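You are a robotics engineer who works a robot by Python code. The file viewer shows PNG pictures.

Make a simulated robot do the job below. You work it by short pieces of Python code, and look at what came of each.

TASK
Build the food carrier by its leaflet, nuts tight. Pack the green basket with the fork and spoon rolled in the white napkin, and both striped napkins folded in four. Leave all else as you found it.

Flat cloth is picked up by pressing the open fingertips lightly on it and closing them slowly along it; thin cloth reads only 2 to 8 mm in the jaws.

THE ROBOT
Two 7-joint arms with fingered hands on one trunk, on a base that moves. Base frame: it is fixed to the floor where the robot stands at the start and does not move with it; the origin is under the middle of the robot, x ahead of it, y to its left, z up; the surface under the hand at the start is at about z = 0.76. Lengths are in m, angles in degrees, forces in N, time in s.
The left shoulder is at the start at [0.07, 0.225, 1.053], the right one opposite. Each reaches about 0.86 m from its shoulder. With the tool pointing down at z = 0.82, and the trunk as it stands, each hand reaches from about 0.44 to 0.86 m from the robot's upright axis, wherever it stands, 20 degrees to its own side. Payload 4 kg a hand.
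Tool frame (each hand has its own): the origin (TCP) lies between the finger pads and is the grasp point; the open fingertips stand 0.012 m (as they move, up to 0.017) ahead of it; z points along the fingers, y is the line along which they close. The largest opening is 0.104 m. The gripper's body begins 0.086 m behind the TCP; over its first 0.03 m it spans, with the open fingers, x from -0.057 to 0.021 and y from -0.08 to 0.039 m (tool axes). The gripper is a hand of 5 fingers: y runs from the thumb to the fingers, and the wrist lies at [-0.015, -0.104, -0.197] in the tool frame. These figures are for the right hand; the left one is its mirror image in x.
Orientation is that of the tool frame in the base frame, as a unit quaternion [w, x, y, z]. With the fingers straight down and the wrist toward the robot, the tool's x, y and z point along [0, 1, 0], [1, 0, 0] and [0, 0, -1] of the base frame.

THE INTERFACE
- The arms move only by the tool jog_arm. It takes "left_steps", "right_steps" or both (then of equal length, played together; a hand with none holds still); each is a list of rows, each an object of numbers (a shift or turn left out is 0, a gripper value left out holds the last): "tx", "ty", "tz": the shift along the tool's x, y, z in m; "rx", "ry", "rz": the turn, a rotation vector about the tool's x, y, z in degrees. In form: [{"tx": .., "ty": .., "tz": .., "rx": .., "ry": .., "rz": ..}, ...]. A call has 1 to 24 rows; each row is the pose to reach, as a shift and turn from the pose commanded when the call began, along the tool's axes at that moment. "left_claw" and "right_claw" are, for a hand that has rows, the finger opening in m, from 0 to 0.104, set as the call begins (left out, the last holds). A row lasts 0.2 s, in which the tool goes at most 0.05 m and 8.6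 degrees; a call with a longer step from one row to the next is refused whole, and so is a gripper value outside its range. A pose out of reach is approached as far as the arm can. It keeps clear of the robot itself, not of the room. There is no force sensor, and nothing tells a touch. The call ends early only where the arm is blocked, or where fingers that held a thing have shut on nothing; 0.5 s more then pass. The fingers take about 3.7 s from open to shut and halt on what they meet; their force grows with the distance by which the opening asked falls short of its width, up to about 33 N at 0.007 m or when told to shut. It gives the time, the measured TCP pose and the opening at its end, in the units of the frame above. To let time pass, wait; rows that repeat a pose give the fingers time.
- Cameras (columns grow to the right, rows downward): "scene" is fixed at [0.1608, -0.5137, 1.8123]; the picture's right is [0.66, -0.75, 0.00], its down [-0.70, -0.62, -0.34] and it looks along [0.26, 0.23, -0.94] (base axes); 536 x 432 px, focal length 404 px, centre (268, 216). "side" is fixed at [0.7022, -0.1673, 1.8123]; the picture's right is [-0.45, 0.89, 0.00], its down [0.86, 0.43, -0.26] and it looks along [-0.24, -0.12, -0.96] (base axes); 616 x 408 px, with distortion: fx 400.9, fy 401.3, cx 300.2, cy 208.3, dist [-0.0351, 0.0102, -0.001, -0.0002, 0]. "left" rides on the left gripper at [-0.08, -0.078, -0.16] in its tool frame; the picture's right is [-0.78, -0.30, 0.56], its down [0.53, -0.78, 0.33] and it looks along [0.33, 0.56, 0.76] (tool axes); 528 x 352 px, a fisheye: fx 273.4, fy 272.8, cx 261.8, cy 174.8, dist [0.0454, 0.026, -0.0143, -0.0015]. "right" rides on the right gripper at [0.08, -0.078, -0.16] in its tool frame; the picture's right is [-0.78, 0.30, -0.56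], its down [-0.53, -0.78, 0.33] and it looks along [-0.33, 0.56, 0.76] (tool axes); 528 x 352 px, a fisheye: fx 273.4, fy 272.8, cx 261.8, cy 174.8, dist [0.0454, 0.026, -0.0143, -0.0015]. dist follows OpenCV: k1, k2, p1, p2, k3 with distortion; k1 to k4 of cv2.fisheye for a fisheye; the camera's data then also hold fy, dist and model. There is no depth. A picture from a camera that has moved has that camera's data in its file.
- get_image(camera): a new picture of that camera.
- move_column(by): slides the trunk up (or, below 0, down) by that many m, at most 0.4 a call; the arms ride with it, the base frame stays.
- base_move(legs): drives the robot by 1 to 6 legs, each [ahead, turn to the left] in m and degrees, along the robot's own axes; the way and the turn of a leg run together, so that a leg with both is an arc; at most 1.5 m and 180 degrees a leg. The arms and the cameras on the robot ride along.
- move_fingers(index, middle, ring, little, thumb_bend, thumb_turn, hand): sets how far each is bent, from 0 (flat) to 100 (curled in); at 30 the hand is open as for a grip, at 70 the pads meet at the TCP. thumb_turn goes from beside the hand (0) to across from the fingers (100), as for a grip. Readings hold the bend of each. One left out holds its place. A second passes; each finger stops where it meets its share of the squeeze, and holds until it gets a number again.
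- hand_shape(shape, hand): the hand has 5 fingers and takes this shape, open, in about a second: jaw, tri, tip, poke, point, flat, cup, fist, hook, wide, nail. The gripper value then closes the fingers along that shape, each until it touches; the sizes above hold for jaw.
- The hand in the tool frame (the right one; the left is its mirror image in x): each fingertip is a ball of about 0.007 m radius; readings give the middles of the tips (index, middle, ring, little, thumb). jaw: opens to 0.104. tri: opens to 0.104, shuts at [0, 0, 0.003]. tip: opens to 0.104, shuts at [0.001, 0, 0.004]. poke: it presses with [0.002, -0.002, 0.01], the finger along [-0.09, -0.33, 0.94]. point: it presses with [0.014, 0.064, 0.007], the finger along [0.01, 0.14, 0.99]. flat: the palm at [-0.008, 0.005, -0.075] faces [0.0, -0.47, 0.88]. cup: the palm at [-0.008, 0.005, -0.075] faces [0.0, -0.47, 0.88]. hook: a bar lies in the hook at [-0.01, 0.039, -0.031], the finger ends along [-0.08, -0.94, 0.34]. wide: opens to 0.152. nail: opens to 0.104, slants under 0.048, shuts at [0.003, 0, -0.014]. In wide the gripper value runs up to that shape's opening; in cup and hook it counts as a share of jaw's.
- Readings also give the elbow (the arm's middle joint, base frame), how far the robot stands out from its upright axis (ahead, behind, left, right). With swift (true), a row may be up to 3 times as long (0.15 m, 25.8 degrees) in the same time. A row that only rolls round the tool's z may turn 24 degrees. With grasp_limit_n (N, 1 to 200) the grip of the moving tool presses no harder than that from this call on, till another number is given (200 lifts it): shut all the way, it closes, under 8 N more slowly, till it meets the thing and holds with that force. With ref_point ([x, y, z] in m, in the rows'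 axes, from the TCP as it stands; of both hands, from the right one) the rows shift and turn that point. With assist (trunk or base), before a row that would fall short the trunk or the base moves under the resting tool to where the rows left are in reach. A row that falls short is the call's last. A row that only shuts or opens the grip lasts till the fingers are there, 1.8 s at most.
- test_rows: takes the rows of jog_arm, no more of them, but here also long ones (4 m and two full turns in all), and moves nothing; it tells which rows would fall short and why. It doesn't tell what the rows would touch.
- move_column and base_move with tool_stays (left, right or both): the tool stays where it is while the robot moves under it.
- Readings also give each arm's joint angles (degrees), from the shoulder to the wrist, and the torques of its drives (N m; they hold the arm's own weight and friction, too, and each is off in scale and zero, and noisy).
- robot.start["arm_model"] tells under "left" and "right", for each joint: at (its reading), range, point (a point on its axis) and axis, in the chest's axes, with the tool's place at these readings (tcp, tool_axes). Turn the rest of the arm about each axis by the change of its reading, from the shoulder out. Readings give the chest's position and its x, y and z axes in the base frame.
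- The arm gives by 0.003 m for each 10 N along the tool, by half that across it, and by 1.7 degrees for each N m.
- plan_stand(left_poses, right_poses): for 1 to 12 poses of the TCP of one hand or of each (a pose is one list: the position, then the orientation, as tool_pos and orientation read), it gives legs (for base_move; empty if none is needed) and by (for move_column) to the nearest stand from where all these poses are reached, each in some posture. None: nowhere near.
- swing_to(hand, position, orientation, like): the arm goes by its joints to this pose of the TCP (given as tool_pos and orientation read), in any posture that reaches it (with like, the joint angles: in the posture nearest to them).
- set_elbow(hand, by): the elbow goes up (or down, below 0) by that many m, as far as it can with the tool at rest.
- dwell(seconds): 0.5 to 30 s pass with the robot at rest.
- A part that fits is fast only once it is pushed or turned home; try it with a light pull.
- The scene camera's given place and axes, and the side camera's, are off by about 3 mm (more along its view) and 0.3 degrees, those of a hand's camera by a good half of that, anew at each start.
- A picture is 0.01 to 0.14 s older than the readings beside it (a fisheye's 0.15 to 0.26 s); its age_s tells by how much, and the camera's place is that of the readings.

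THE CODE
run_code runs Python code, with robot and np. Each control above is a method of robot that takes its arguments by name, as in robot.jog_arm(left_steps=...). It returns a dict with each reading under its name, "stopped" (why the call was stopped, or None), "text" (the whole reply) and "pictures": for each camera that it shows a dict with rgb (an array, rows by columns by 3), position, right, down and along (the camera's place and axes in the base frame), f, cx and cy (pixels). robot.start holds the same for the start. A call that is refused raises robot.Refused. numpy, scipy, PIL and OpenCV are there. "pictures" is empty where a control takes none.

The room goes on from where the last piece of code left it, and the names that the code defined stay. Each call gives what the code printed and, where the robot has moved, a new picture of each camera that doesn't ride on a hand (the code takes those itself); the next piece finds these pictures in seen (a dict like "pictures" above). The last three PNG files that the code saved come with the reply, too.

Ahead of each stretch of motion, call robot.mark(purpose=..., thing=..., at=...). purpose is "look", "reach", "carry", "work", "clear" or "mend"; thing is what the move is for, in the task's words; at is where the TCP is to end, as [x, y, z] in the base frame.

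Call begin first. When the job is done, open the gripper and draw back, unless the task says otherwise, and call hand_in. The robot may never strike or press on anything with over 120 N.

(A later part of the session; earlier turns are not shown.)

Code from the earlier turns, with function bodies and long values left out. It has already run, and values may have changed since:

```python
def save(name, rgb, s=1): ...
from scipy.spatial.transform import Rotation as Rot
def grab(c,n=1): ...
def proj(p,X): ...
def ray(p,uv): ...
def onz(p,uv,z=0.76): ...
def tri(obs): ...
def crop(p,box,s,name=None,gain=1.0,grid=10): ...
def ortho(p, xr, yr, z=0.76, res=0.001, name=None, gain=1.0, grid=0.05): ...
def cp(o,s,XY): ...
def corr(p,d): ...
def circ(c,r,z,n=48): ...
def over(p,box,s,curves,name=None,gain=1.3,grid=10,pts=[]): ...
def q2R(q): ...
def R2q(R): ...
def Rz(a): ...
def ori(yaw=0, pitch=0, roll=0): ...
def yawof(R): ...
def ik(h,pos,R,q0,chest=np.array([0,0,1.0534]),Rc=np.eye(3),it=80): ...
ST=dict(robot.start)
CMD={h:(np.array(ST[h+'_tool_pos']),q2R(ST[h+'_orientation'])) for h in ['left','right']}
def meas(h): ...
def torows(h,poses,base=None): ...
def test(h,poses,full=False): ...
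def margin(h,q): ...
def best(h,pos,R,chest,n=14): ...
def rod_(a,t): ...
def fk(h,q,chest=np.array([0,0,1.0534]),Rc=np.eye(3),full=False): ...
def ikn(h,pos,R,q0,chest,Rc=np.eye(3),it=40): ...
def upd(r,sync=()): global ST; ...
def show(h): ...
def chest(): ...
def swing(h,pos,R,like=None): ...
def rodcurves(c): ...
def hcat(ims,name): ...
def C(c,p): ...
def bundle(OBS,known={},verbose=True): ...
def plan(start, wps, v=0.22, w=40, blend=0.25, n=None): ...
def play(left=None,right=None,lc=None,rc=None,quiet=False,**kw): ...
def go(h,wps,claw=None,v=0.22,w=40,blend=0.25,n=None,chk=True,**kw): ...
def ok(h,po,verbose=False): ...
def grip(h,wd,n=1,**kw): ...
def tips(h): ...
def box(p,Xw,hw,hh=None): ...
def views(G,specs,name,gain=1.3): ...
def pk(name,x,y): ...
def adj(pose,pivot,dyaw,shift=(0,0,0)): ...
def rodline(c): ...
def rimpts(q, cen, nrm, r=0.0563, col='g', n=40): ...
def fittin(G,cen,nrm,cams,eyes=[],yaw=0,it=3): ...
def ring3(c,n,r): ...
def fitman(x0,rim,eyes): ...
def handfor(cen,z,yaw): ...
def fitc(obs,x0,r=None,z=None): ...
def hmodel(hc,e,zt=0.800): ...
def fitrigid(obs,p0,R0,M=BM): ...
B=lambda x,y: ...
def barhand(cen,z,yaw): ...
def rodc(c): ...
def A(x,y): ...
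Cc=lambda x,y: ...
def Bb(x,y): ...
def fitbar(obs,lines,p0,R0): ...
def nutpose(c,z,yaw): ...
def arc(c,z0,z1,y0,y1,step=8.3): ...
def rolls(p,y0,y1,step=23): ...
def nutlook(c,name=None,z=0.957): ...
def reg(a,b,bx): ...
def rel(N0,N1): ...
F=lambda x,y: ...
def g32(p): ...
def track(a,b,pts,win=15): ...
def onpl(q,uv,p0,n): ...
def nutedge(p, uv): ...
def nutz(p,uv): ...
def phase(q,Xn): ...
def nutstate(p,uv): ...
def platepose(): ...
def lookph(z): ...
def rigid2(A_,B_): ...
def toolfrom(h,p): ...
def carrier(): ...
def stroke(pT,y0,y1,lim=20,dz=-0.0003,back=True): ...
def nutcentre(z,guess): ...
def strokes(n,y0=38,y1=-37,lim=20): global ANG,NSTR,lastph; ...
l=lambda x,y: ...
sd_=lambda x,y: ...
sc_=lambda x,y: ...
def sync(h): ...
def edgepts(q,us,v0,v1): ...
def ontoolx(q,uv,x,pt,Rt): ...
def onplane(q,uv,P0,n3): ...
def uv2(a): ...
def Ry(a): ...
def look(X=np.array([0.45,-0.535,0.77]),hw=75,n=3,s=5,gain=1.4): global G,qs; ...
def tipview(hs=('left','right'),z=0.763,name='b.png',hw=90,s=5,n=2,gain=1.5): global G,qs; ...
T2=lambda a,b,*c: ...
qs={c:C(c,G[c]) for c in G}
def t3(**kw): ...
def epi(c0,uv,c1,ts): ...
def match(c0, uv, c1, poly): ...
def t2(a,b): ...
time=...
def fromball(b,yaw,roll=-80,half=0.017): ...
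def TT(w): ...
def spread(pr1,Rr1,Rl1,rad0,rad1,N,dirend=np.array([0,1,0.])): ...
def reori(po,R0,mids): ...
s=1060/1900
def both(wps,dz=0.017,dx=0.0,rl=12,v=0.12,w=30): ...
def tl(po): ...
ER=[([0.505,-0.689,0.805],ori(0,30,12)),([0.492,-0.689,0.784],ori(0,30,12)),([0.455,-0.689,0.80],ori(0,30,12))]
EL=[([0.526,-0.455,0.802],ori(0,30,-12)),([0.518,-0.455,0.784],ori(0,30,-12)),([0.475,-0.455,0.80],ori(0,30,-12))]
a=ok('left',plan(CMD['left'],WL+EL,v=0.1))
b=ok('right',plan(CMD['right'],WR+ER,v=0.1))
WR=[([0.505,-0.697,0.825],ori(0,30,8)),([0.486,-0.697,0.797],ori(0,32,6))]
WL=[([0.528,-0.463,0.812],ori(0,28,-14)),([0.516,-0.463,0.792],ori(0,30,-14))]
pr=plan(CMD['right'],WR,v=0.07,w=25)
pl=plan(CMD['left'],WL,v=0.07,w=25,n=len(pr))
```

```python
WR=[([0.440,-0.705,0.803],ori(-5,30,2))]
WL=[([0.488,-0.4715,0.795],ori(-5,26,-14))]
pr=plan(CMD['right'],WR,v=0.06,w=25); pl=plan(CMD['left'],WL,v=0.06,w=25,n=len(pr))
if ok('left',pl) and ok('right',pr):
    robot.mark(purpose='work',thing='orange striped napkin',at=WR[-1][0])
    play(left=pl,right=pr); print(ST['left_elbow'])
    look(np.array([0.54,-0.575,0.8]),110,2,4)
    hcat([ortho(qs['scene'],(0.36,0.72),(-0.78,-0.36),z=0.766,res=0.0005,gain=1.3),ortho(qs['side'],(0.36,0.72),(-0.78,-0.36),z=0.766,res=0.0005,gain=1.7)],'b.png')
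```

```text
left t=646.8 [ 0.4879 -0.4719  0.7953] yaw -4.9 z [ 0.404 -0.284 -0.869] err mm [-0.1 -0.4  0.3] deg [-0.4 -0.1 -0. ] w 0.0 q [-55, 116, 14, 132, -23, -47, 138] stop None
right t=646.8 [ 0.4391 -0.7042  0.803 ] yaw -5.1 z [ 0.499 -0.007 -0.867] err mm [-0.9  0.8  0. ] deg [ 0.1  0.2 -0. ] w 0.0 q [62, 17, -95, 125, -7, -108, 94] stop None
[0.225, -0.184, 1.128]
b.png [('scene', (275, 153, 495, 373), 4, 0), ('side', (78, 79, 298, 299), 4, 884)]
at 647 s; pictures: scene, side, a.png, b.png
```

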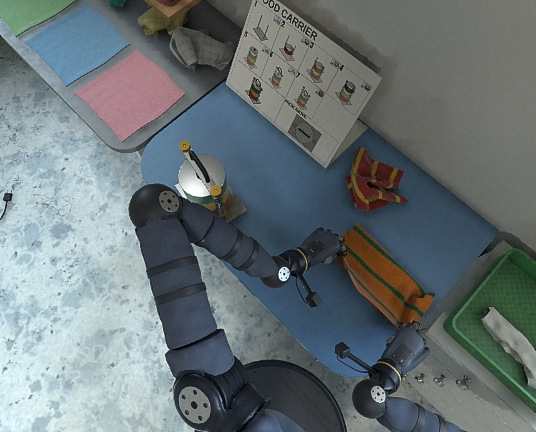

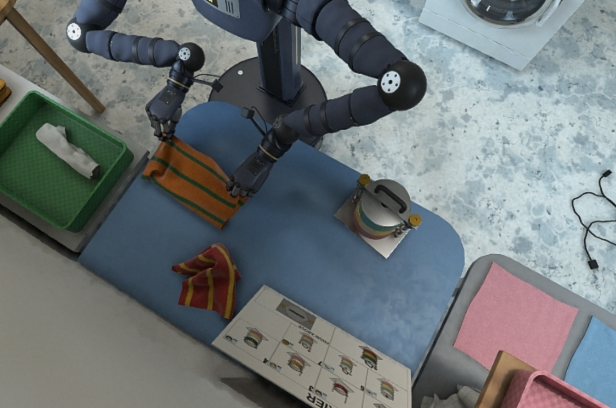

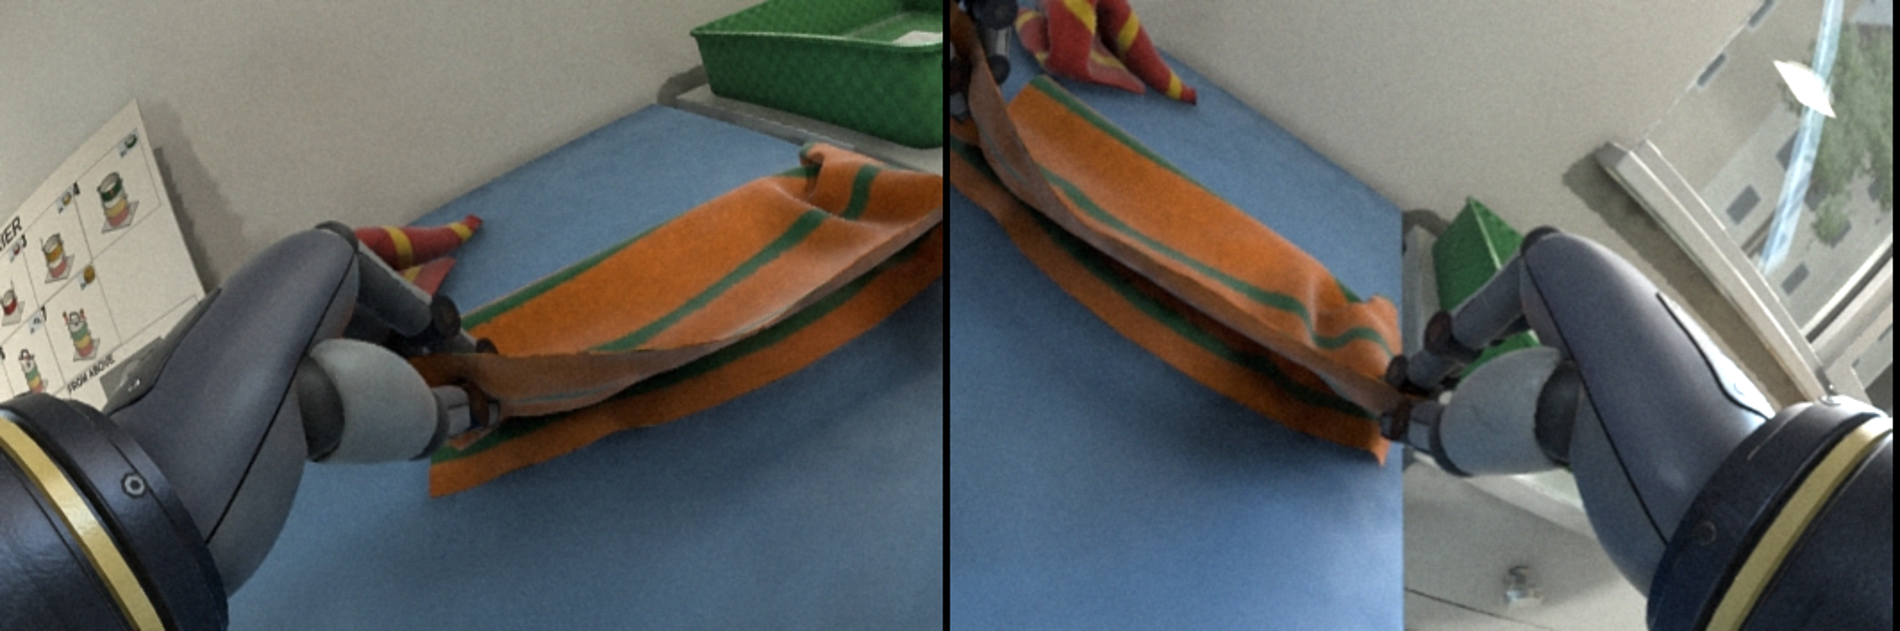

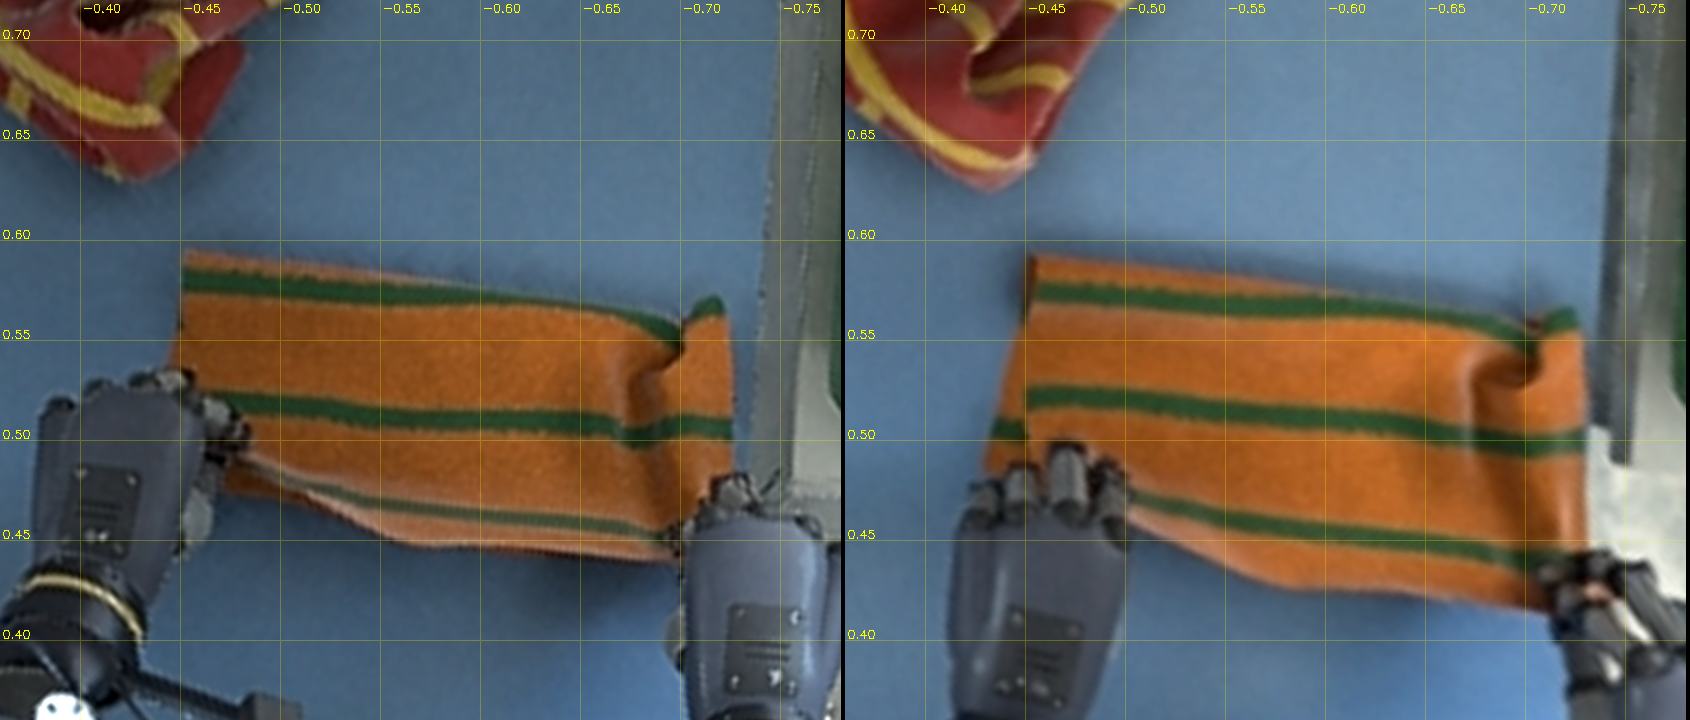

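```python
look(np.array([0.54,-0.575,0.8]),110,4,4)
print('Q',onz(qs['left'],(431*s,497*s),0.763),'R',onz(qs['right'],((1383-950)*s,463*s),0.763))
for uv in [(500,475),(600,440),(700,410),(800,372),(900,318)]: print(np.round(onz(qs['left'],(uv[0]*s,uv[1]*s),0.763),3),end=' ')
for uv in [(1000,222),(1100,325),(1200,385),(1300,440)]: print(np.round(onz(qs['right'],((uv[0]-950)*s,uv[1]*s),0.763),3),end=' ')
hcat([crop(qs['left'],(410,60,528,150),7,None,1.5,10),crop(qs['right'],(170,130,280,270),6,None,1.5,10)],'a.png')
hcat([crop(qs['scene'],(390,275,445,330),14,None,1.4,10),crop(qs['side'],(135,135,190,195),14,None,1.8,10)],'b.png')
```

```text
b.png [('scene', (275, 153, 495, 373), 4, 0), ('side', (78, 79, 298, 299), 4, 884)]
Q [ 0.4801 -0.4322  0.763 ] R [ 0.4424 -0.7211  0.763 ]
[ 0.474 -0.465  0.763] [ 0.466 -0.508  0.763] [ 0.455 -0.547  0.763] [ 0.444 -0.588  0.763] [ 0.437 -0.639  0.763] [ 0.465 -0.522  0.763] [ 0.443 -0.586  0.763] [ 0.439 -0.632  0.763] [ 0.435 -0.679  0.763]
at 647 s; pictures: a.png, b.png
```

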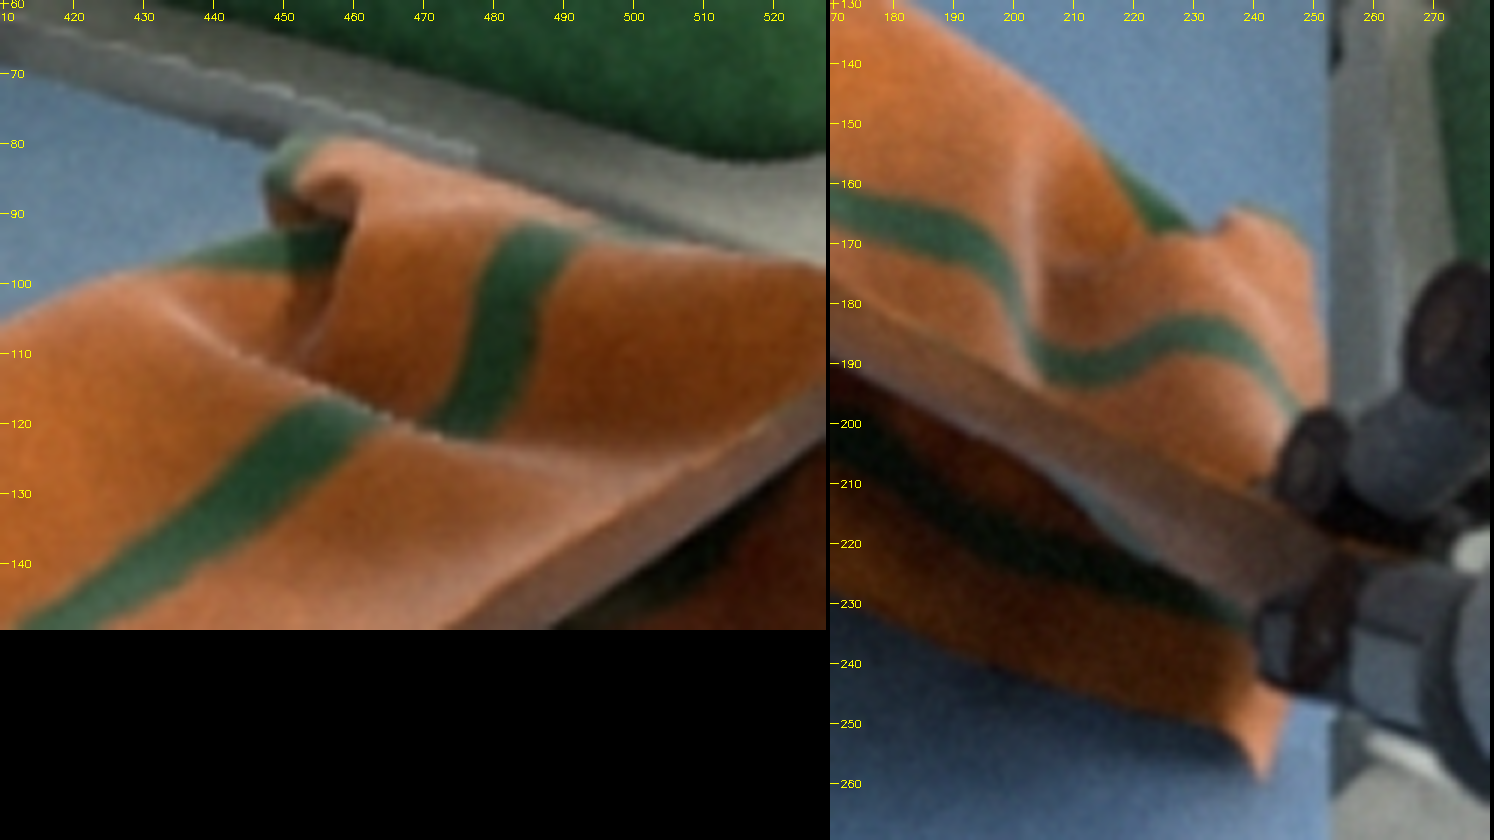

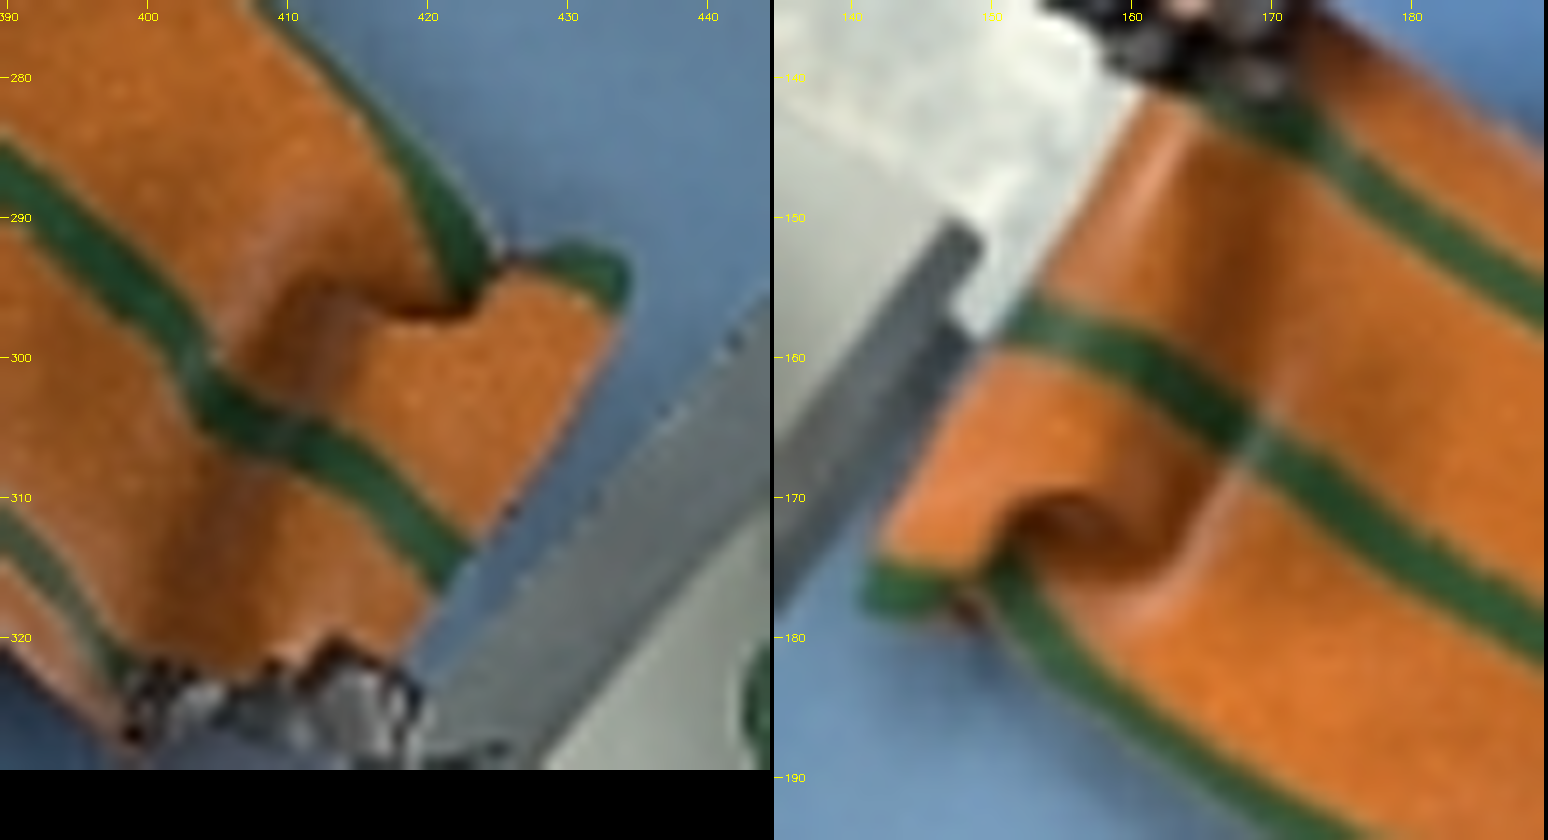

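```python
WR=[([0.455,-0.695,0.90],ori(-8,18,0)),([0.44,-0.681,1.065],ori(-10,4,-3))]
WL=[([0.478,-0.4595,0.886],ori(-3,16,-15)),([0.44,-0.443,1.048],ori(0,4,-15))]
pr=plan(CMD['right'],WR,v=0.13,w=25); pl=plan(CMD['left'],WL,v=0.13,w=25,n=len(pr)); pr=plan(CMD['right'],WR,v=0.13,w=25,n=len(pl))
print(np.round([np.linalg.norm(a[0]-b[0]) for a,b in zip(pl,pr)],4))
a=ok('left',pl); b=ok('right',pr); print(a,b)
if a and b:
    robot.mark(purpose='mend',thing='orange striped napkin',at=WR[-1][0])
    play(left=pl,right=pr); print(ST['left_elbow'])
    time.sleep(1.0)
    look(np.array([0.44,-0.565,0.93]),110,1,4)
```

```text
[0.2383 0.2378 0.2375 0.2373 0.2372 0.2373 0.2374 0.2376 0.2378 0.2381 0.2385 0.2386]
True True
left t=650.5 [ 0.4394 -0.4429  1.0482] yaw -0.0 z [ 0.07  -0.262 -0.962] err mm [-0.6  0.1  0.2] deg [-0.2 -0.2 -0. ] w 0.0 q [13, 132, 2, 128, 115, -37, 48] stop None
right t=650.5 [ 0.4395 -0.6803  1.0649] yaw -10.1 z [ 0.06  -0.062 -0.996] err mm [-0.5  0.7 -0.1] deg [ 0.1 -0.  -0. ] w 0.0 q [111, 8, -75, 102, 73, -111, 92] stop None
[0.058, -0.221, 1.279]
b.png [('scene', (261, 170, 481, 390), 4, 0), ('side', (89, 28, 309, 248), 4, 884)]
at 652 s; pictures: scene, side, a.png, b.png
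```

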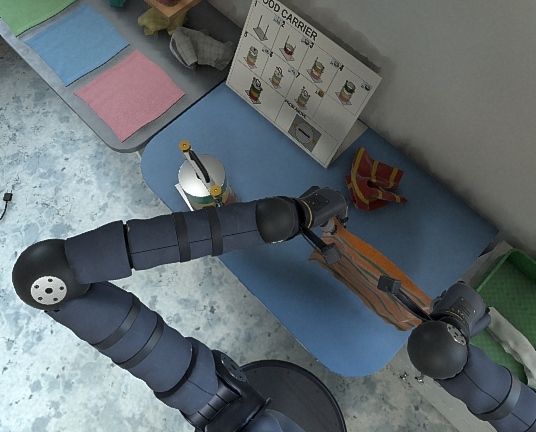

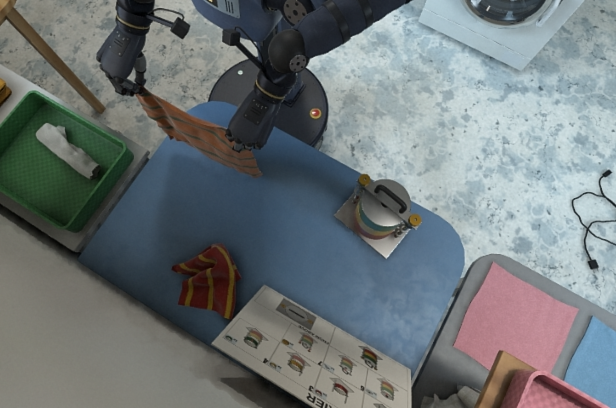

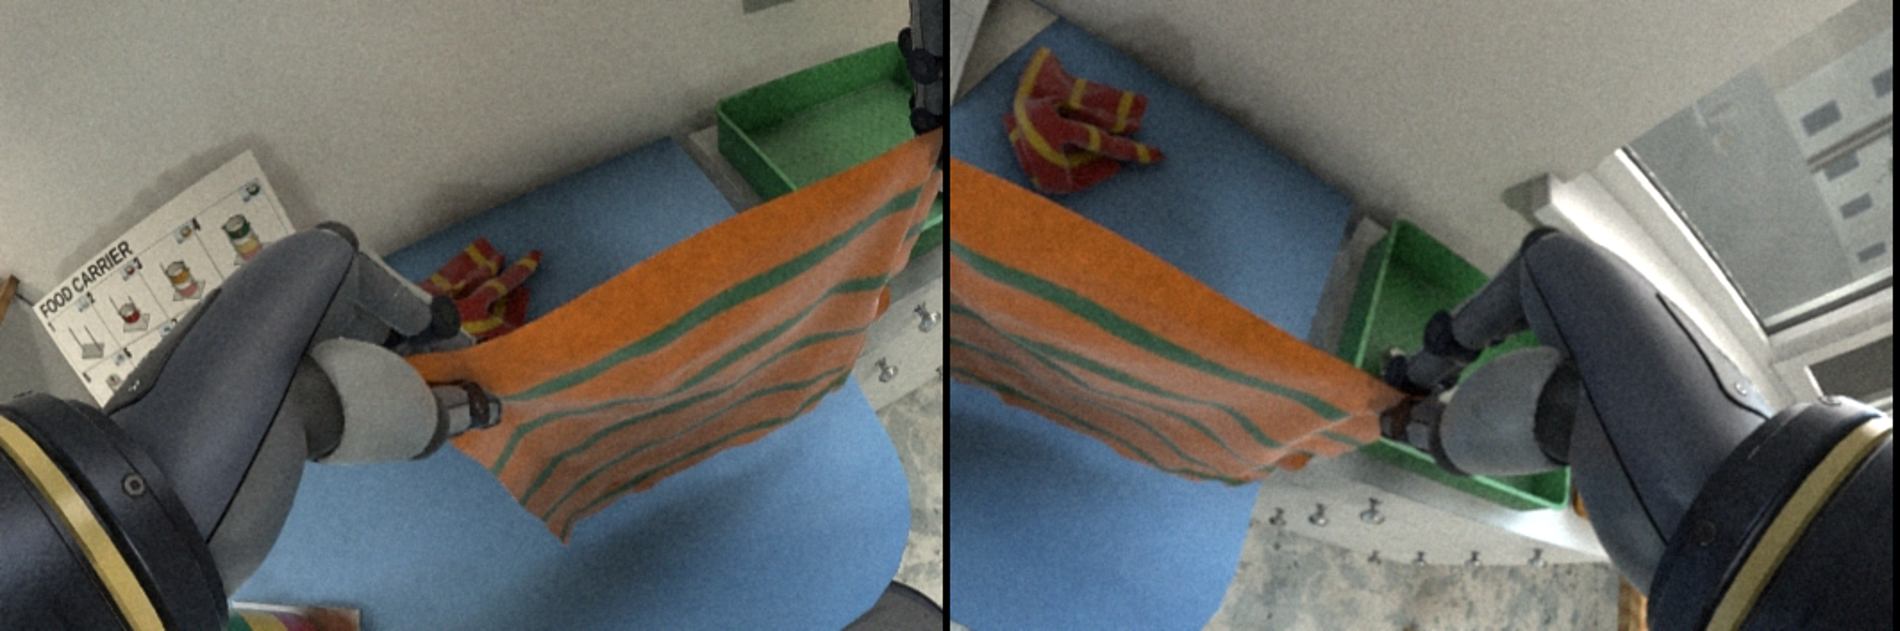

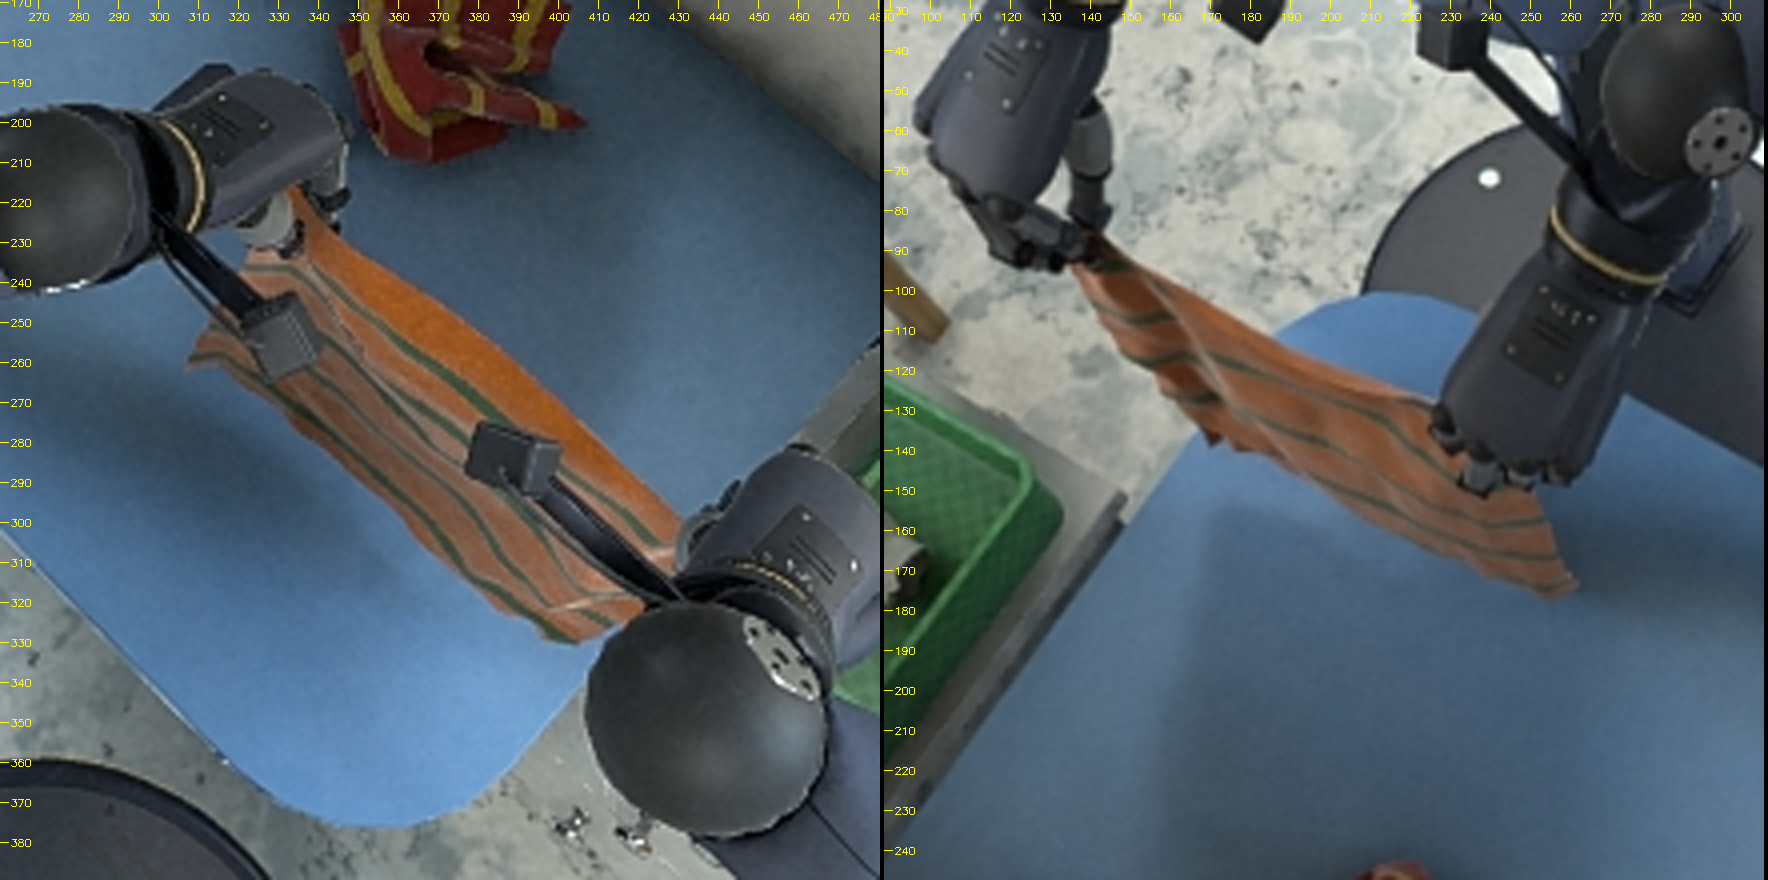

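```python
look(np.array([0.44,-0.565,0.93]),110,4,4)
hcat([crop(qs['left'],(400,60,528,260),5,None,1.6,10),crop(qs['right'],(100,180,260,290),7,None,1.6,10)],'a.png')
hcat([crop(qs['scene'],(370,285,440,340),13,None,1.4,10),crop(qs['side'],(125,80,200,155),12,None,1.8,10)],'b.png')
stL=np.array([(505,401),(560,385),(640,346),(720,300),(800,256),(870,218),(922,188)])*s
P_=[match('scene',uv,'left',stL)[:2] for uv in [(340,236),(355,249),(373,263),(400,288),(412,298),(424,307)]]
for p in P_: print(p)
topL=np.array([(415,356),(470,347),(540,315),(610,281),(700,236),(800,190),(880,157),(940,130)])*s
for uv in [(333,216),(345,229),(362,241),(380,254),(400,273),(420,292),(429,301)]: print('top',match('scene',uv,'left',topL)[:2])
print('Q',t3(left=(567*s,545*s),side=(262,174)),t3(left=(567*s,545*s),scene=(307,261)))
```

```text
b.png [('scene', (261, 170, 481, 390), 4, 0), ('side', (89, 28, 309, 248), 4, 884)]
(array([ 0.439 , -0.4596,  1.0334]), 0.05)
(array([ 0.4386, -0.4986,  1.0297]), 0.01)
(array([ 0.4349, -0.5422,  1.0418]), 0.05)
(array([ 0.4148, -0.6043,  1.0837]), 0.04)
(array([ 0.417 , -0.6314,  1.0779]), 1.38)
(array([ 0.4292, -0.6618,  1.05  ]), 4.05)
top (array([ 0.4486, -0.43  ,  1.0762]), 6.06)
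top (array([ 0.438 , -0.4617,  1.0844]), 0.01)
top (array([ 0.4433, -0.4999,  1.0765]), 0.07)
top (array([ 0.4471, -0.5406,  1.0716]), 0.13)
top (array([ 0.4376, -0.5886,  1.0832]), 0.01)
top (array([ 0.4309, -0.6345,  1.0882]), 0.03)
top (array([ 0.4297, -0.6555,  1.0867]), 1.99)
Q ([0.412, -0.422, 0.788], [0.03, 0.02]) ([0.408, -0.424, 0.818], [1.06, 0.6])
at 652 s; pictures: a.png, b.png
```

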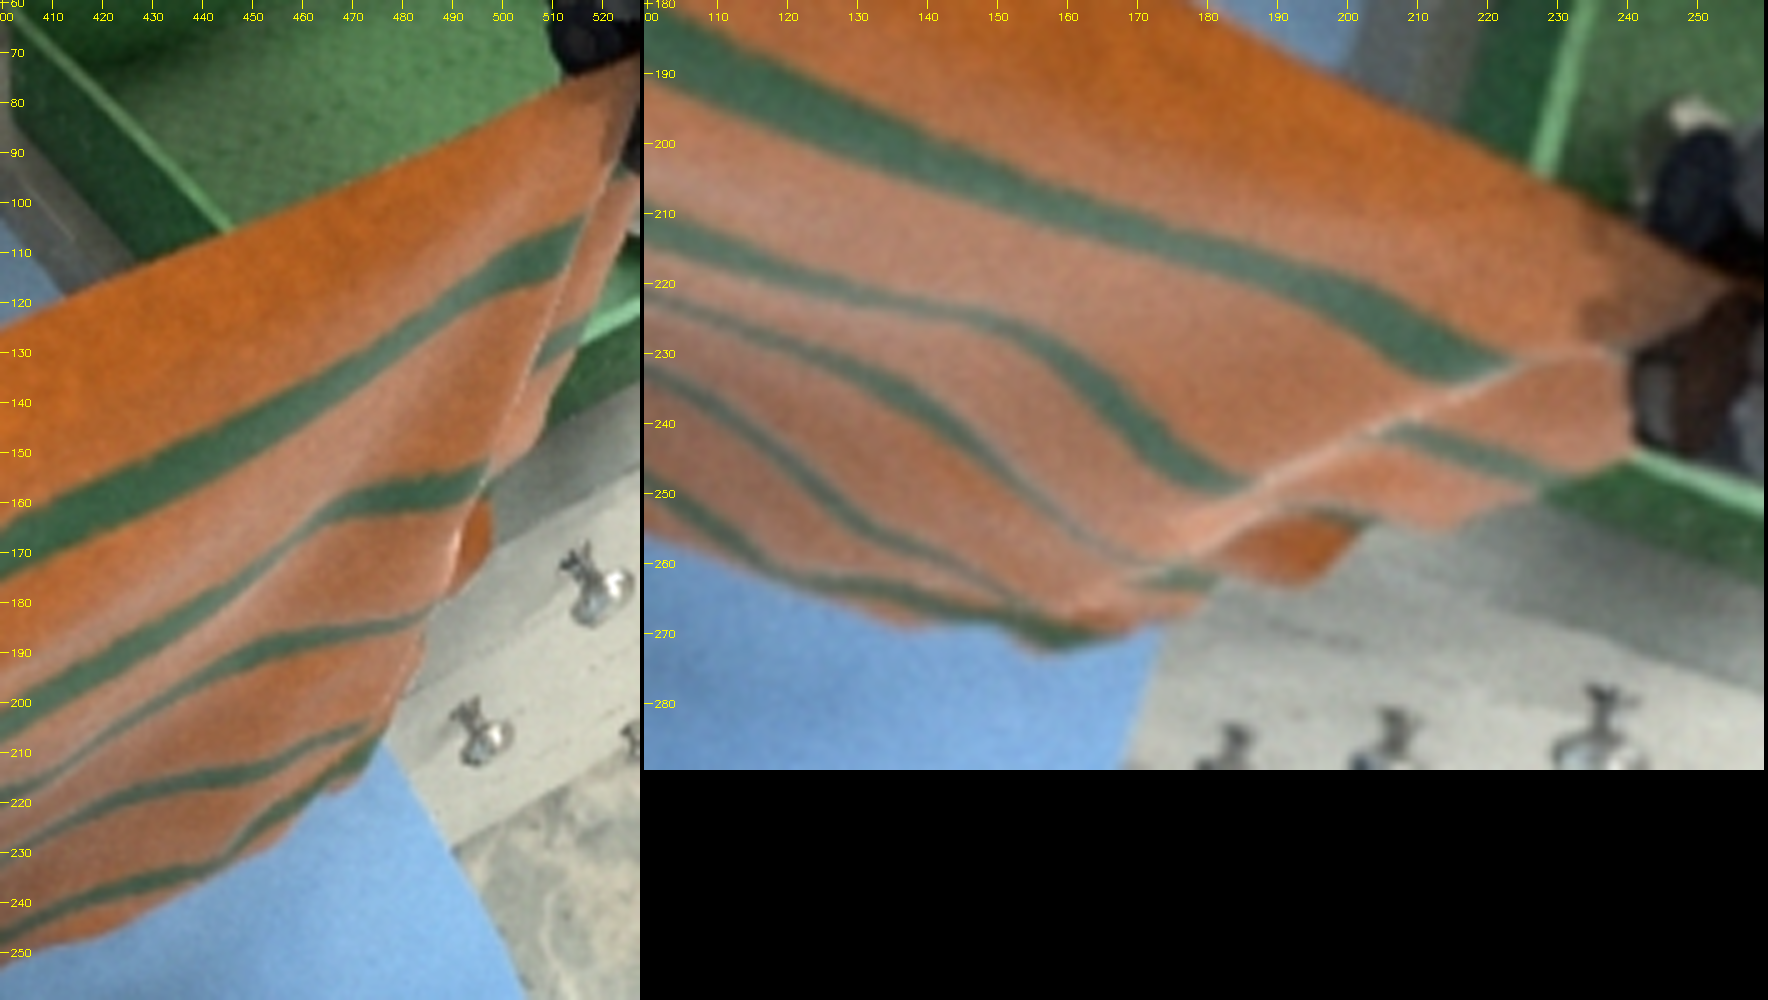

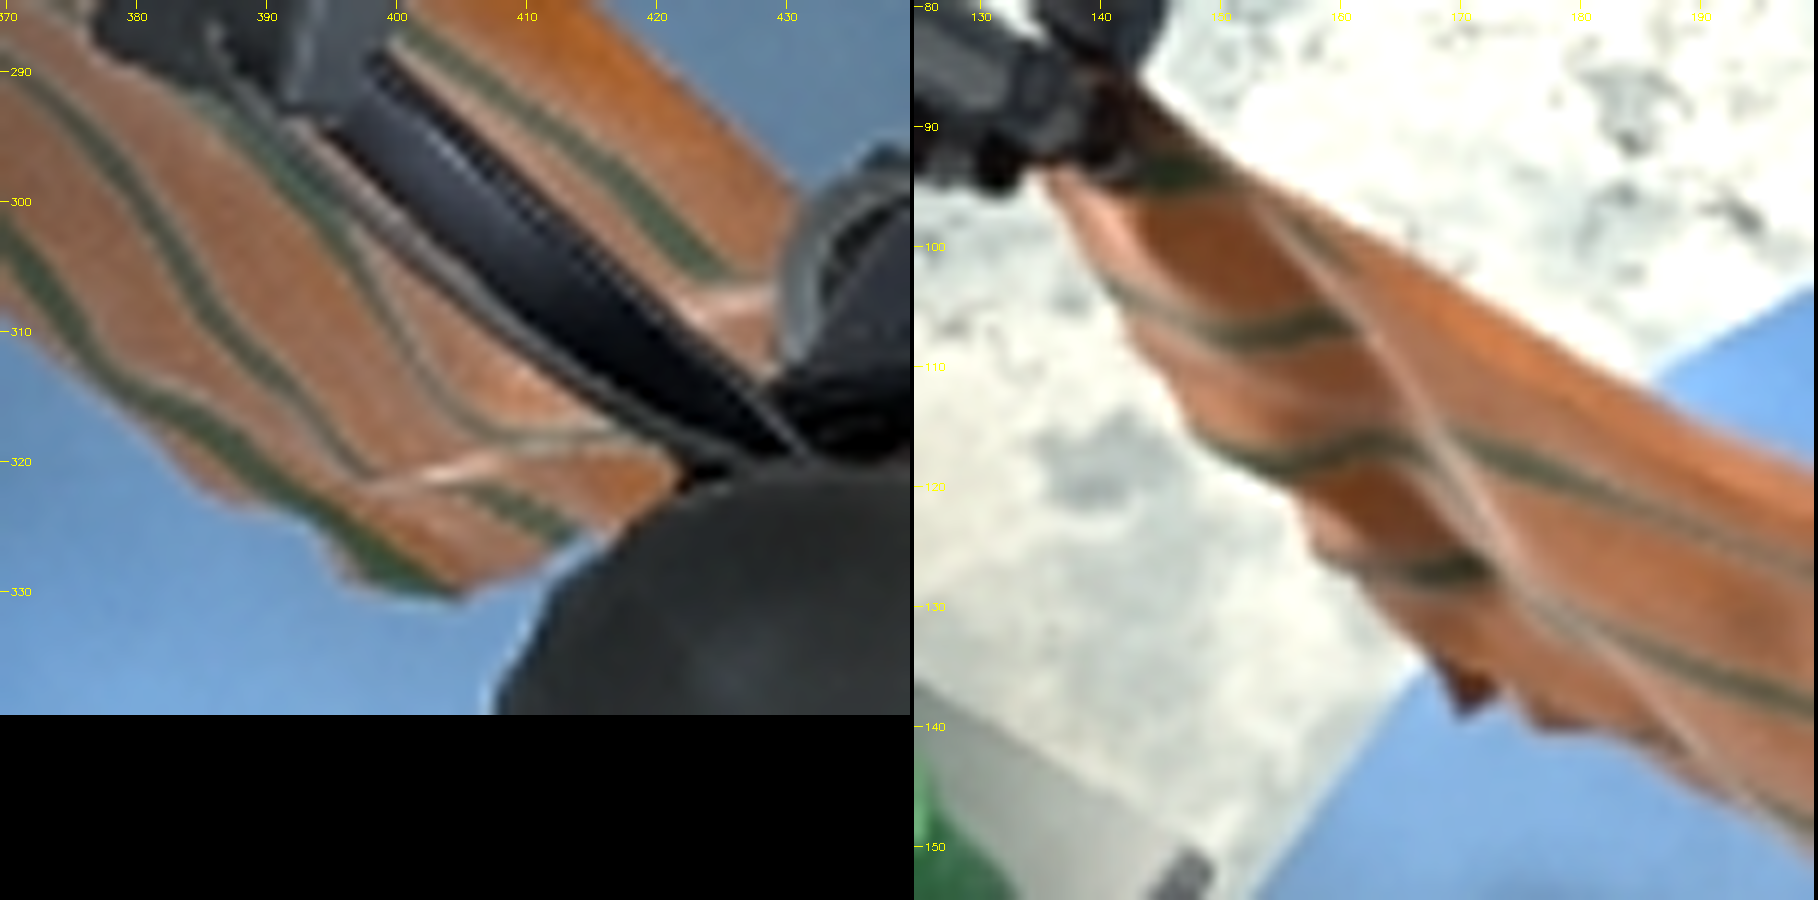

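```python
def both2(wps,oR,oL,YR=-0.681,YL=-0.442,dz=0.017,v=0.11):
    WR=[([x,YR,z],oR(p)) for x,z,p in wps]; WL=[([x,YL,z-dz],oL(p)) for x,z,p in wps]
    n=max(len(plan(CMD['right'],WR,v=v,w=30,blend=0.35)),len(plan(CMD['left'],WL,v=v,w=30,blend=0.35)))
    return plan(CMD['left'],WL,v=v,w=30,blend=0.35,n=n),plan(CMD['right'],WR,v=v,w=30,blend=0.35,n=n)
pl,pr=both2([(0.448,1.042,2),(0.49,1.015,0),(0.555,0.958,0),(0.618,0.898,4)],lambda p:ori(-10,p,-3),lambda p:ori(0,p,-15))
a=ok('left',pl); b=ok('right',pr); print(a,b,len(pl))
if a and b:
    robot.mark(purpose='work',thing='orange striped napkin',at=np.round(pr[-1][0],3).tolist())
    play(left=pl,right=pr); print(ST['left_elbow'])
    look(np.array([0.54,-0.575,0.8]),110,2,4)
    hcat([ortho(qs['scene'],(0.36,0.72),(-0.78,-0.36),z=0.764,res=0.0005,gain=1.3),ortho(qs['side'],(0.36,0.72),(-0.78,-0.36),z=0.764,res=0.0005,gain=1.7)],'b.png')
```

```text
True True 14
left t=655.4 [ 0.6178 -0.4424  0.881 ] yaw 0.1 z [ 0.068 -0.26  -0.963] err mm [-0.2 -0.4  0. ] deg [-0.   0.   0.1] w 0.0 q [-44, 134, 22, 100, 88, -19, 63] stop None
right t=655.4 [ 0.6169 -0.6807  0.8976] yaw -10.0 z [ 0.059 -0.065 -0.996] err mm [-1.1  0.3 -0.4] deg [-0.1 -0.  -0.1] w 0.0 q [100, 3, -98, 75, 60, -80, 80] stop None
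[0.262, -0.25, 1.213]
b.png [('scene', (275, 153, 495, 373), 4, 0), ('side', (78, 79, 298, 299), 4, 884)]
at 655 s; pictures: scene, side, a.png, b.png
```

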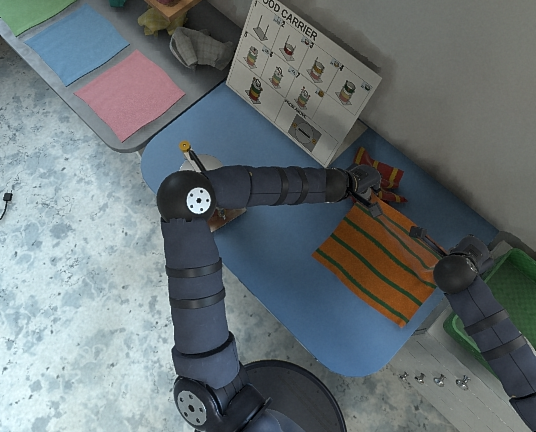

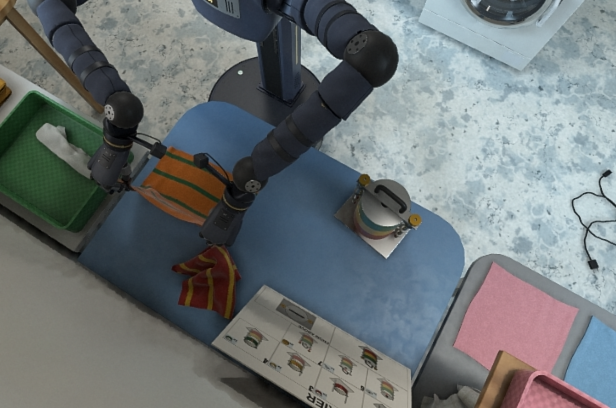

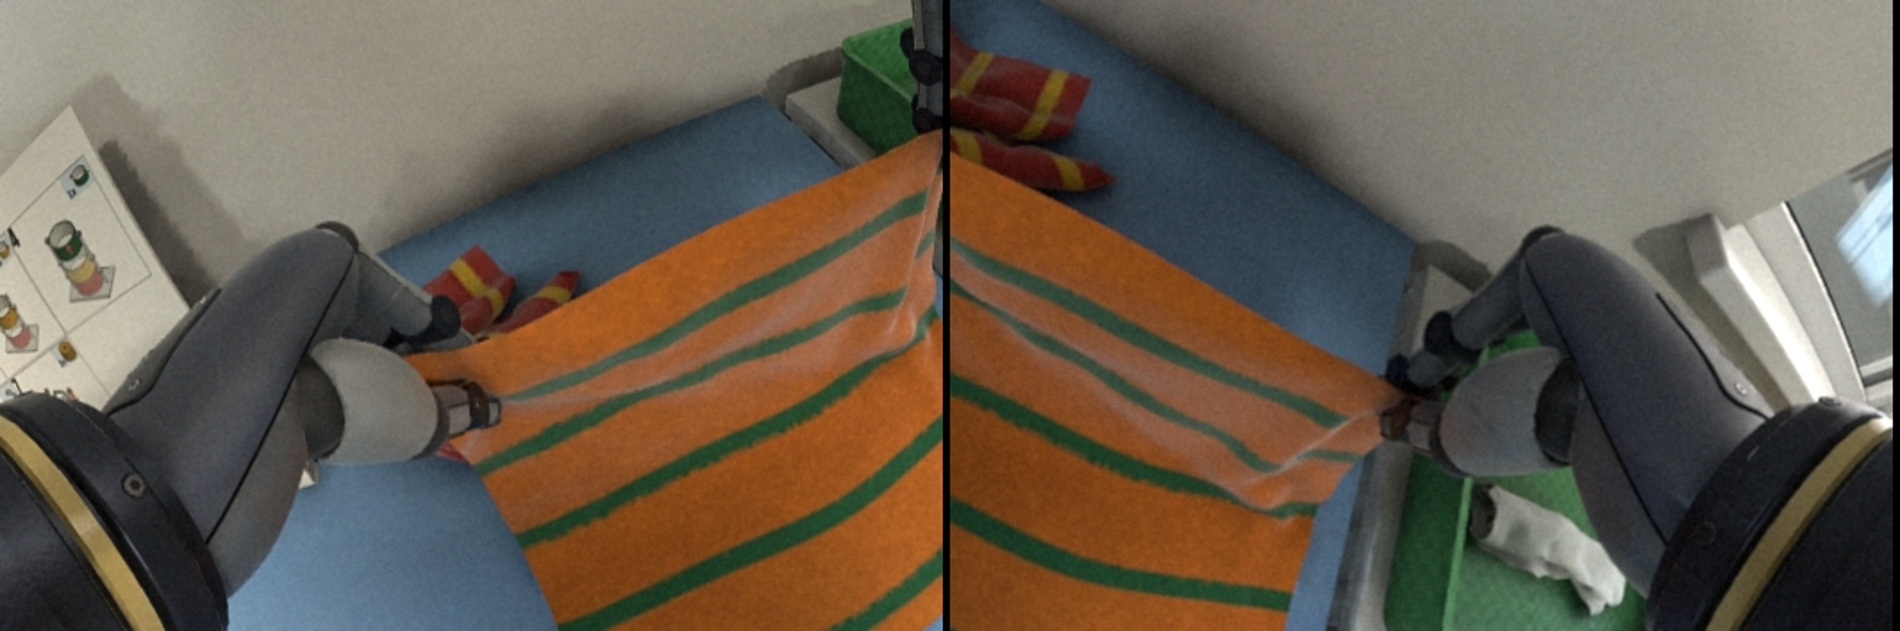

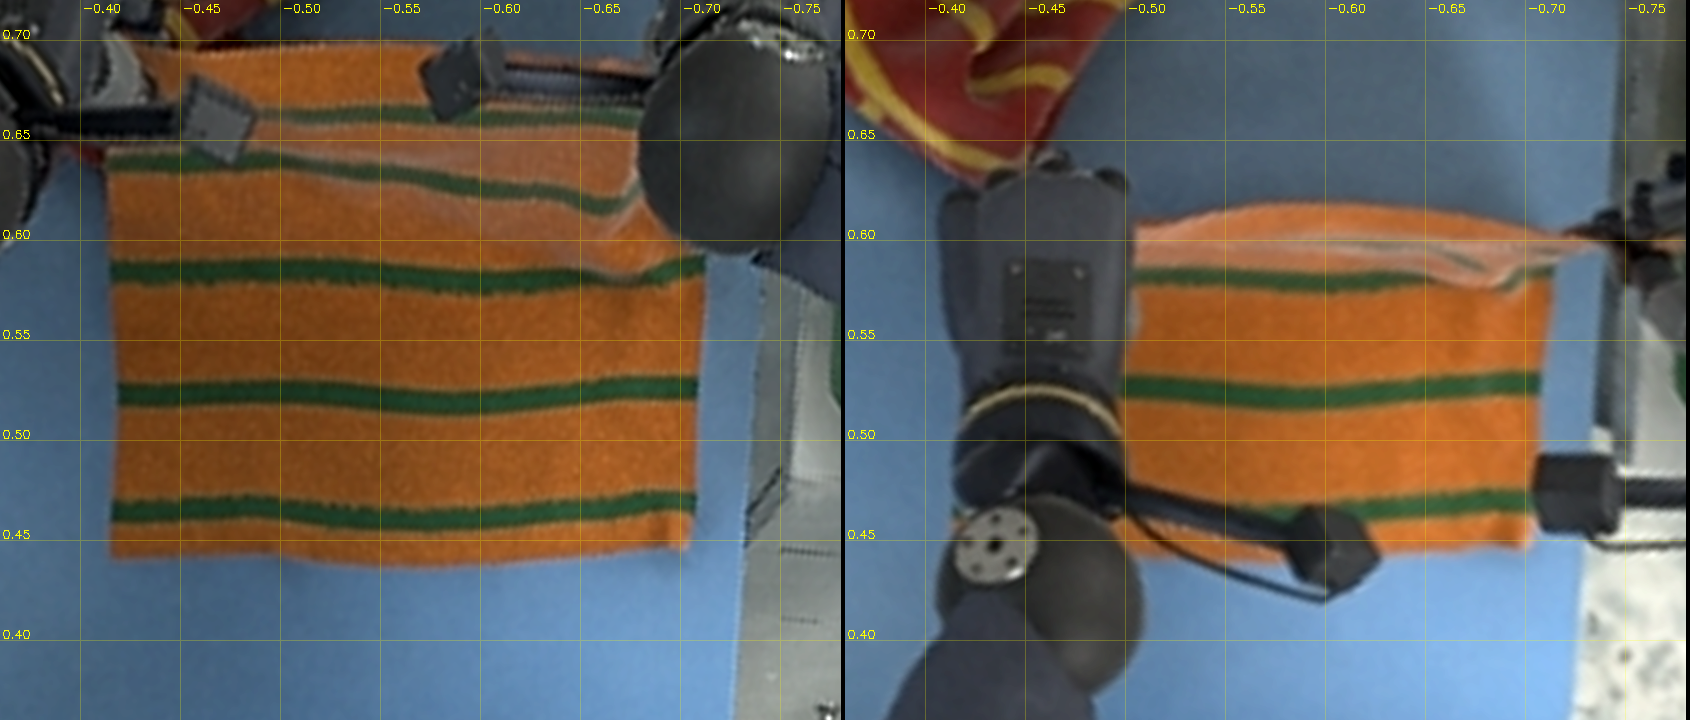

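```python
WR=[([0.598,-0.683,0.886],ori(-8,10,-2)),([0.555,-0.683,0.876],ori(-5,17,0)),([0.505,-0.683,0.842],ori(-3,25,2)),([0.476,-0.683,0.808],ori(0,29,4)),([0.468,-0.683,0.790],ori(0,30,4))]
WL=[([0.599,-0.444,0.869],ori(0,10,-14)),([0.562,-0.444,0.859],ori(0,16,-12)),([0.519,-0.444,0.830],ori(0,23,-10)),([0.492,-0.444,0.802],ori(0,27,-10)),([0.485,-0.444,0.788],ori(0,28,-10))]
def lockstep(WL,WR,v=0.09,w=25,blend=0.3):
    # same timing of the way points for both hands
    pl_=[CMD['left'][0]]+[np.array(a[0]) for a in WL]; pr_=[CMD['right'][0]]+[np.array(a[0]) for a in WR]
    Rl=[CMD['left'][1]]+[a[1] for a in WL]; Rr=[CMD['right'][1]]+[a[1] for a in WR]
    A_=[];B_=[]
    for i in range(len(WL)):
        dl=np.linalg.norm(pl_[i+1]-pl_[i]); dr=np.linalg.norm(pr_[i+1]-pr_[i]); vv=WL[i][2] if len(WL[i])>2 else v
        T_=max(dl/vv,dr/vv,*[np.degrees(Rot.from_matrix(R[i].T@R[i+1]).magnitude())/w for R in (Rl,Rr)])
        A_.append((pl_[i+1],Rl[i+1],max(dl,1e-9)/T_)); B_.append((pr_[i+1],Rr[i+1],max(dr,1e-9)/T_))
    a=plan(CMD['left'],A_,w=1e3,blend=blend); b=plan(CMD['right'],B_,w=1e3,blend=blend,n=len(a))
    return a,b
pl,pr=lockstep(WL,WR)
print(np.round([np.linalg.norm(a[0]-b[0]) for a,b in zip(pl,pr)],4))
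a=ok('left',pl+plan(pl[-1],[([0.445,-0.444,0.80],WL[-1][1])])); b=ok('right',pr+plan(pr[-1],[([0.435,-0.683,0.80],WR[-1][1])])); print(a,b,len(pl))
if a and b:
    robot.mark(purpose='work',thing='orange striped napkin',at=np.round(pr[-1][0],3).tolist())
    play(left=pl,right=pr); print(ST['left_elbow'])
    look(np.array([0.54,-0.575,0.8]),110,2,4)
    hcat([ortho(qs['scene'],(0.36,0.72),(-0.78,-0.36),z=0.766,res=0.0005,gain=1.3),ortho(qs['side'],(0.36,0.72),(-0.78,-0.36),z=0.766,res=0.0005,gain=1.7)],'b.png')
```

```text
[0.2396 0.2396 0.2396 0.2397 0.2397 0.2397 0.2397 0.2397 0.2397 0.2396 0.2396 0.2396 0.2396]
True True 13
left t=658.5 [ 0.4846 -0.4444  0.7882] yaw -0.1 z [ 0.459 -0.172 -0.872] err mm [-0.4 -0.4  0.2] deg [ 0.1  0.2 -0. ] w 0.0 q [-59, 112, 17, 134, -19, -55, 130] stop None
right t=658.5 [ 0.467  -0.6829  0.7895] yaw 0.1 z [ 0.495  0.069 -0.866] err mm [-1.   0.1 -0.5] deg [-0.1  0.2  0.1] w 0.0 q [86, 12, -116, 120, 9, -94, 119] stop None
[0.214, -0.174, 1.108]
b.png [('scene', (275, 153, 495, 373), 4, 0), ('side', (78, 79, 298, 299), 4, 884)]
at 659 s; pictures: scene, side, a.png, b.png
```

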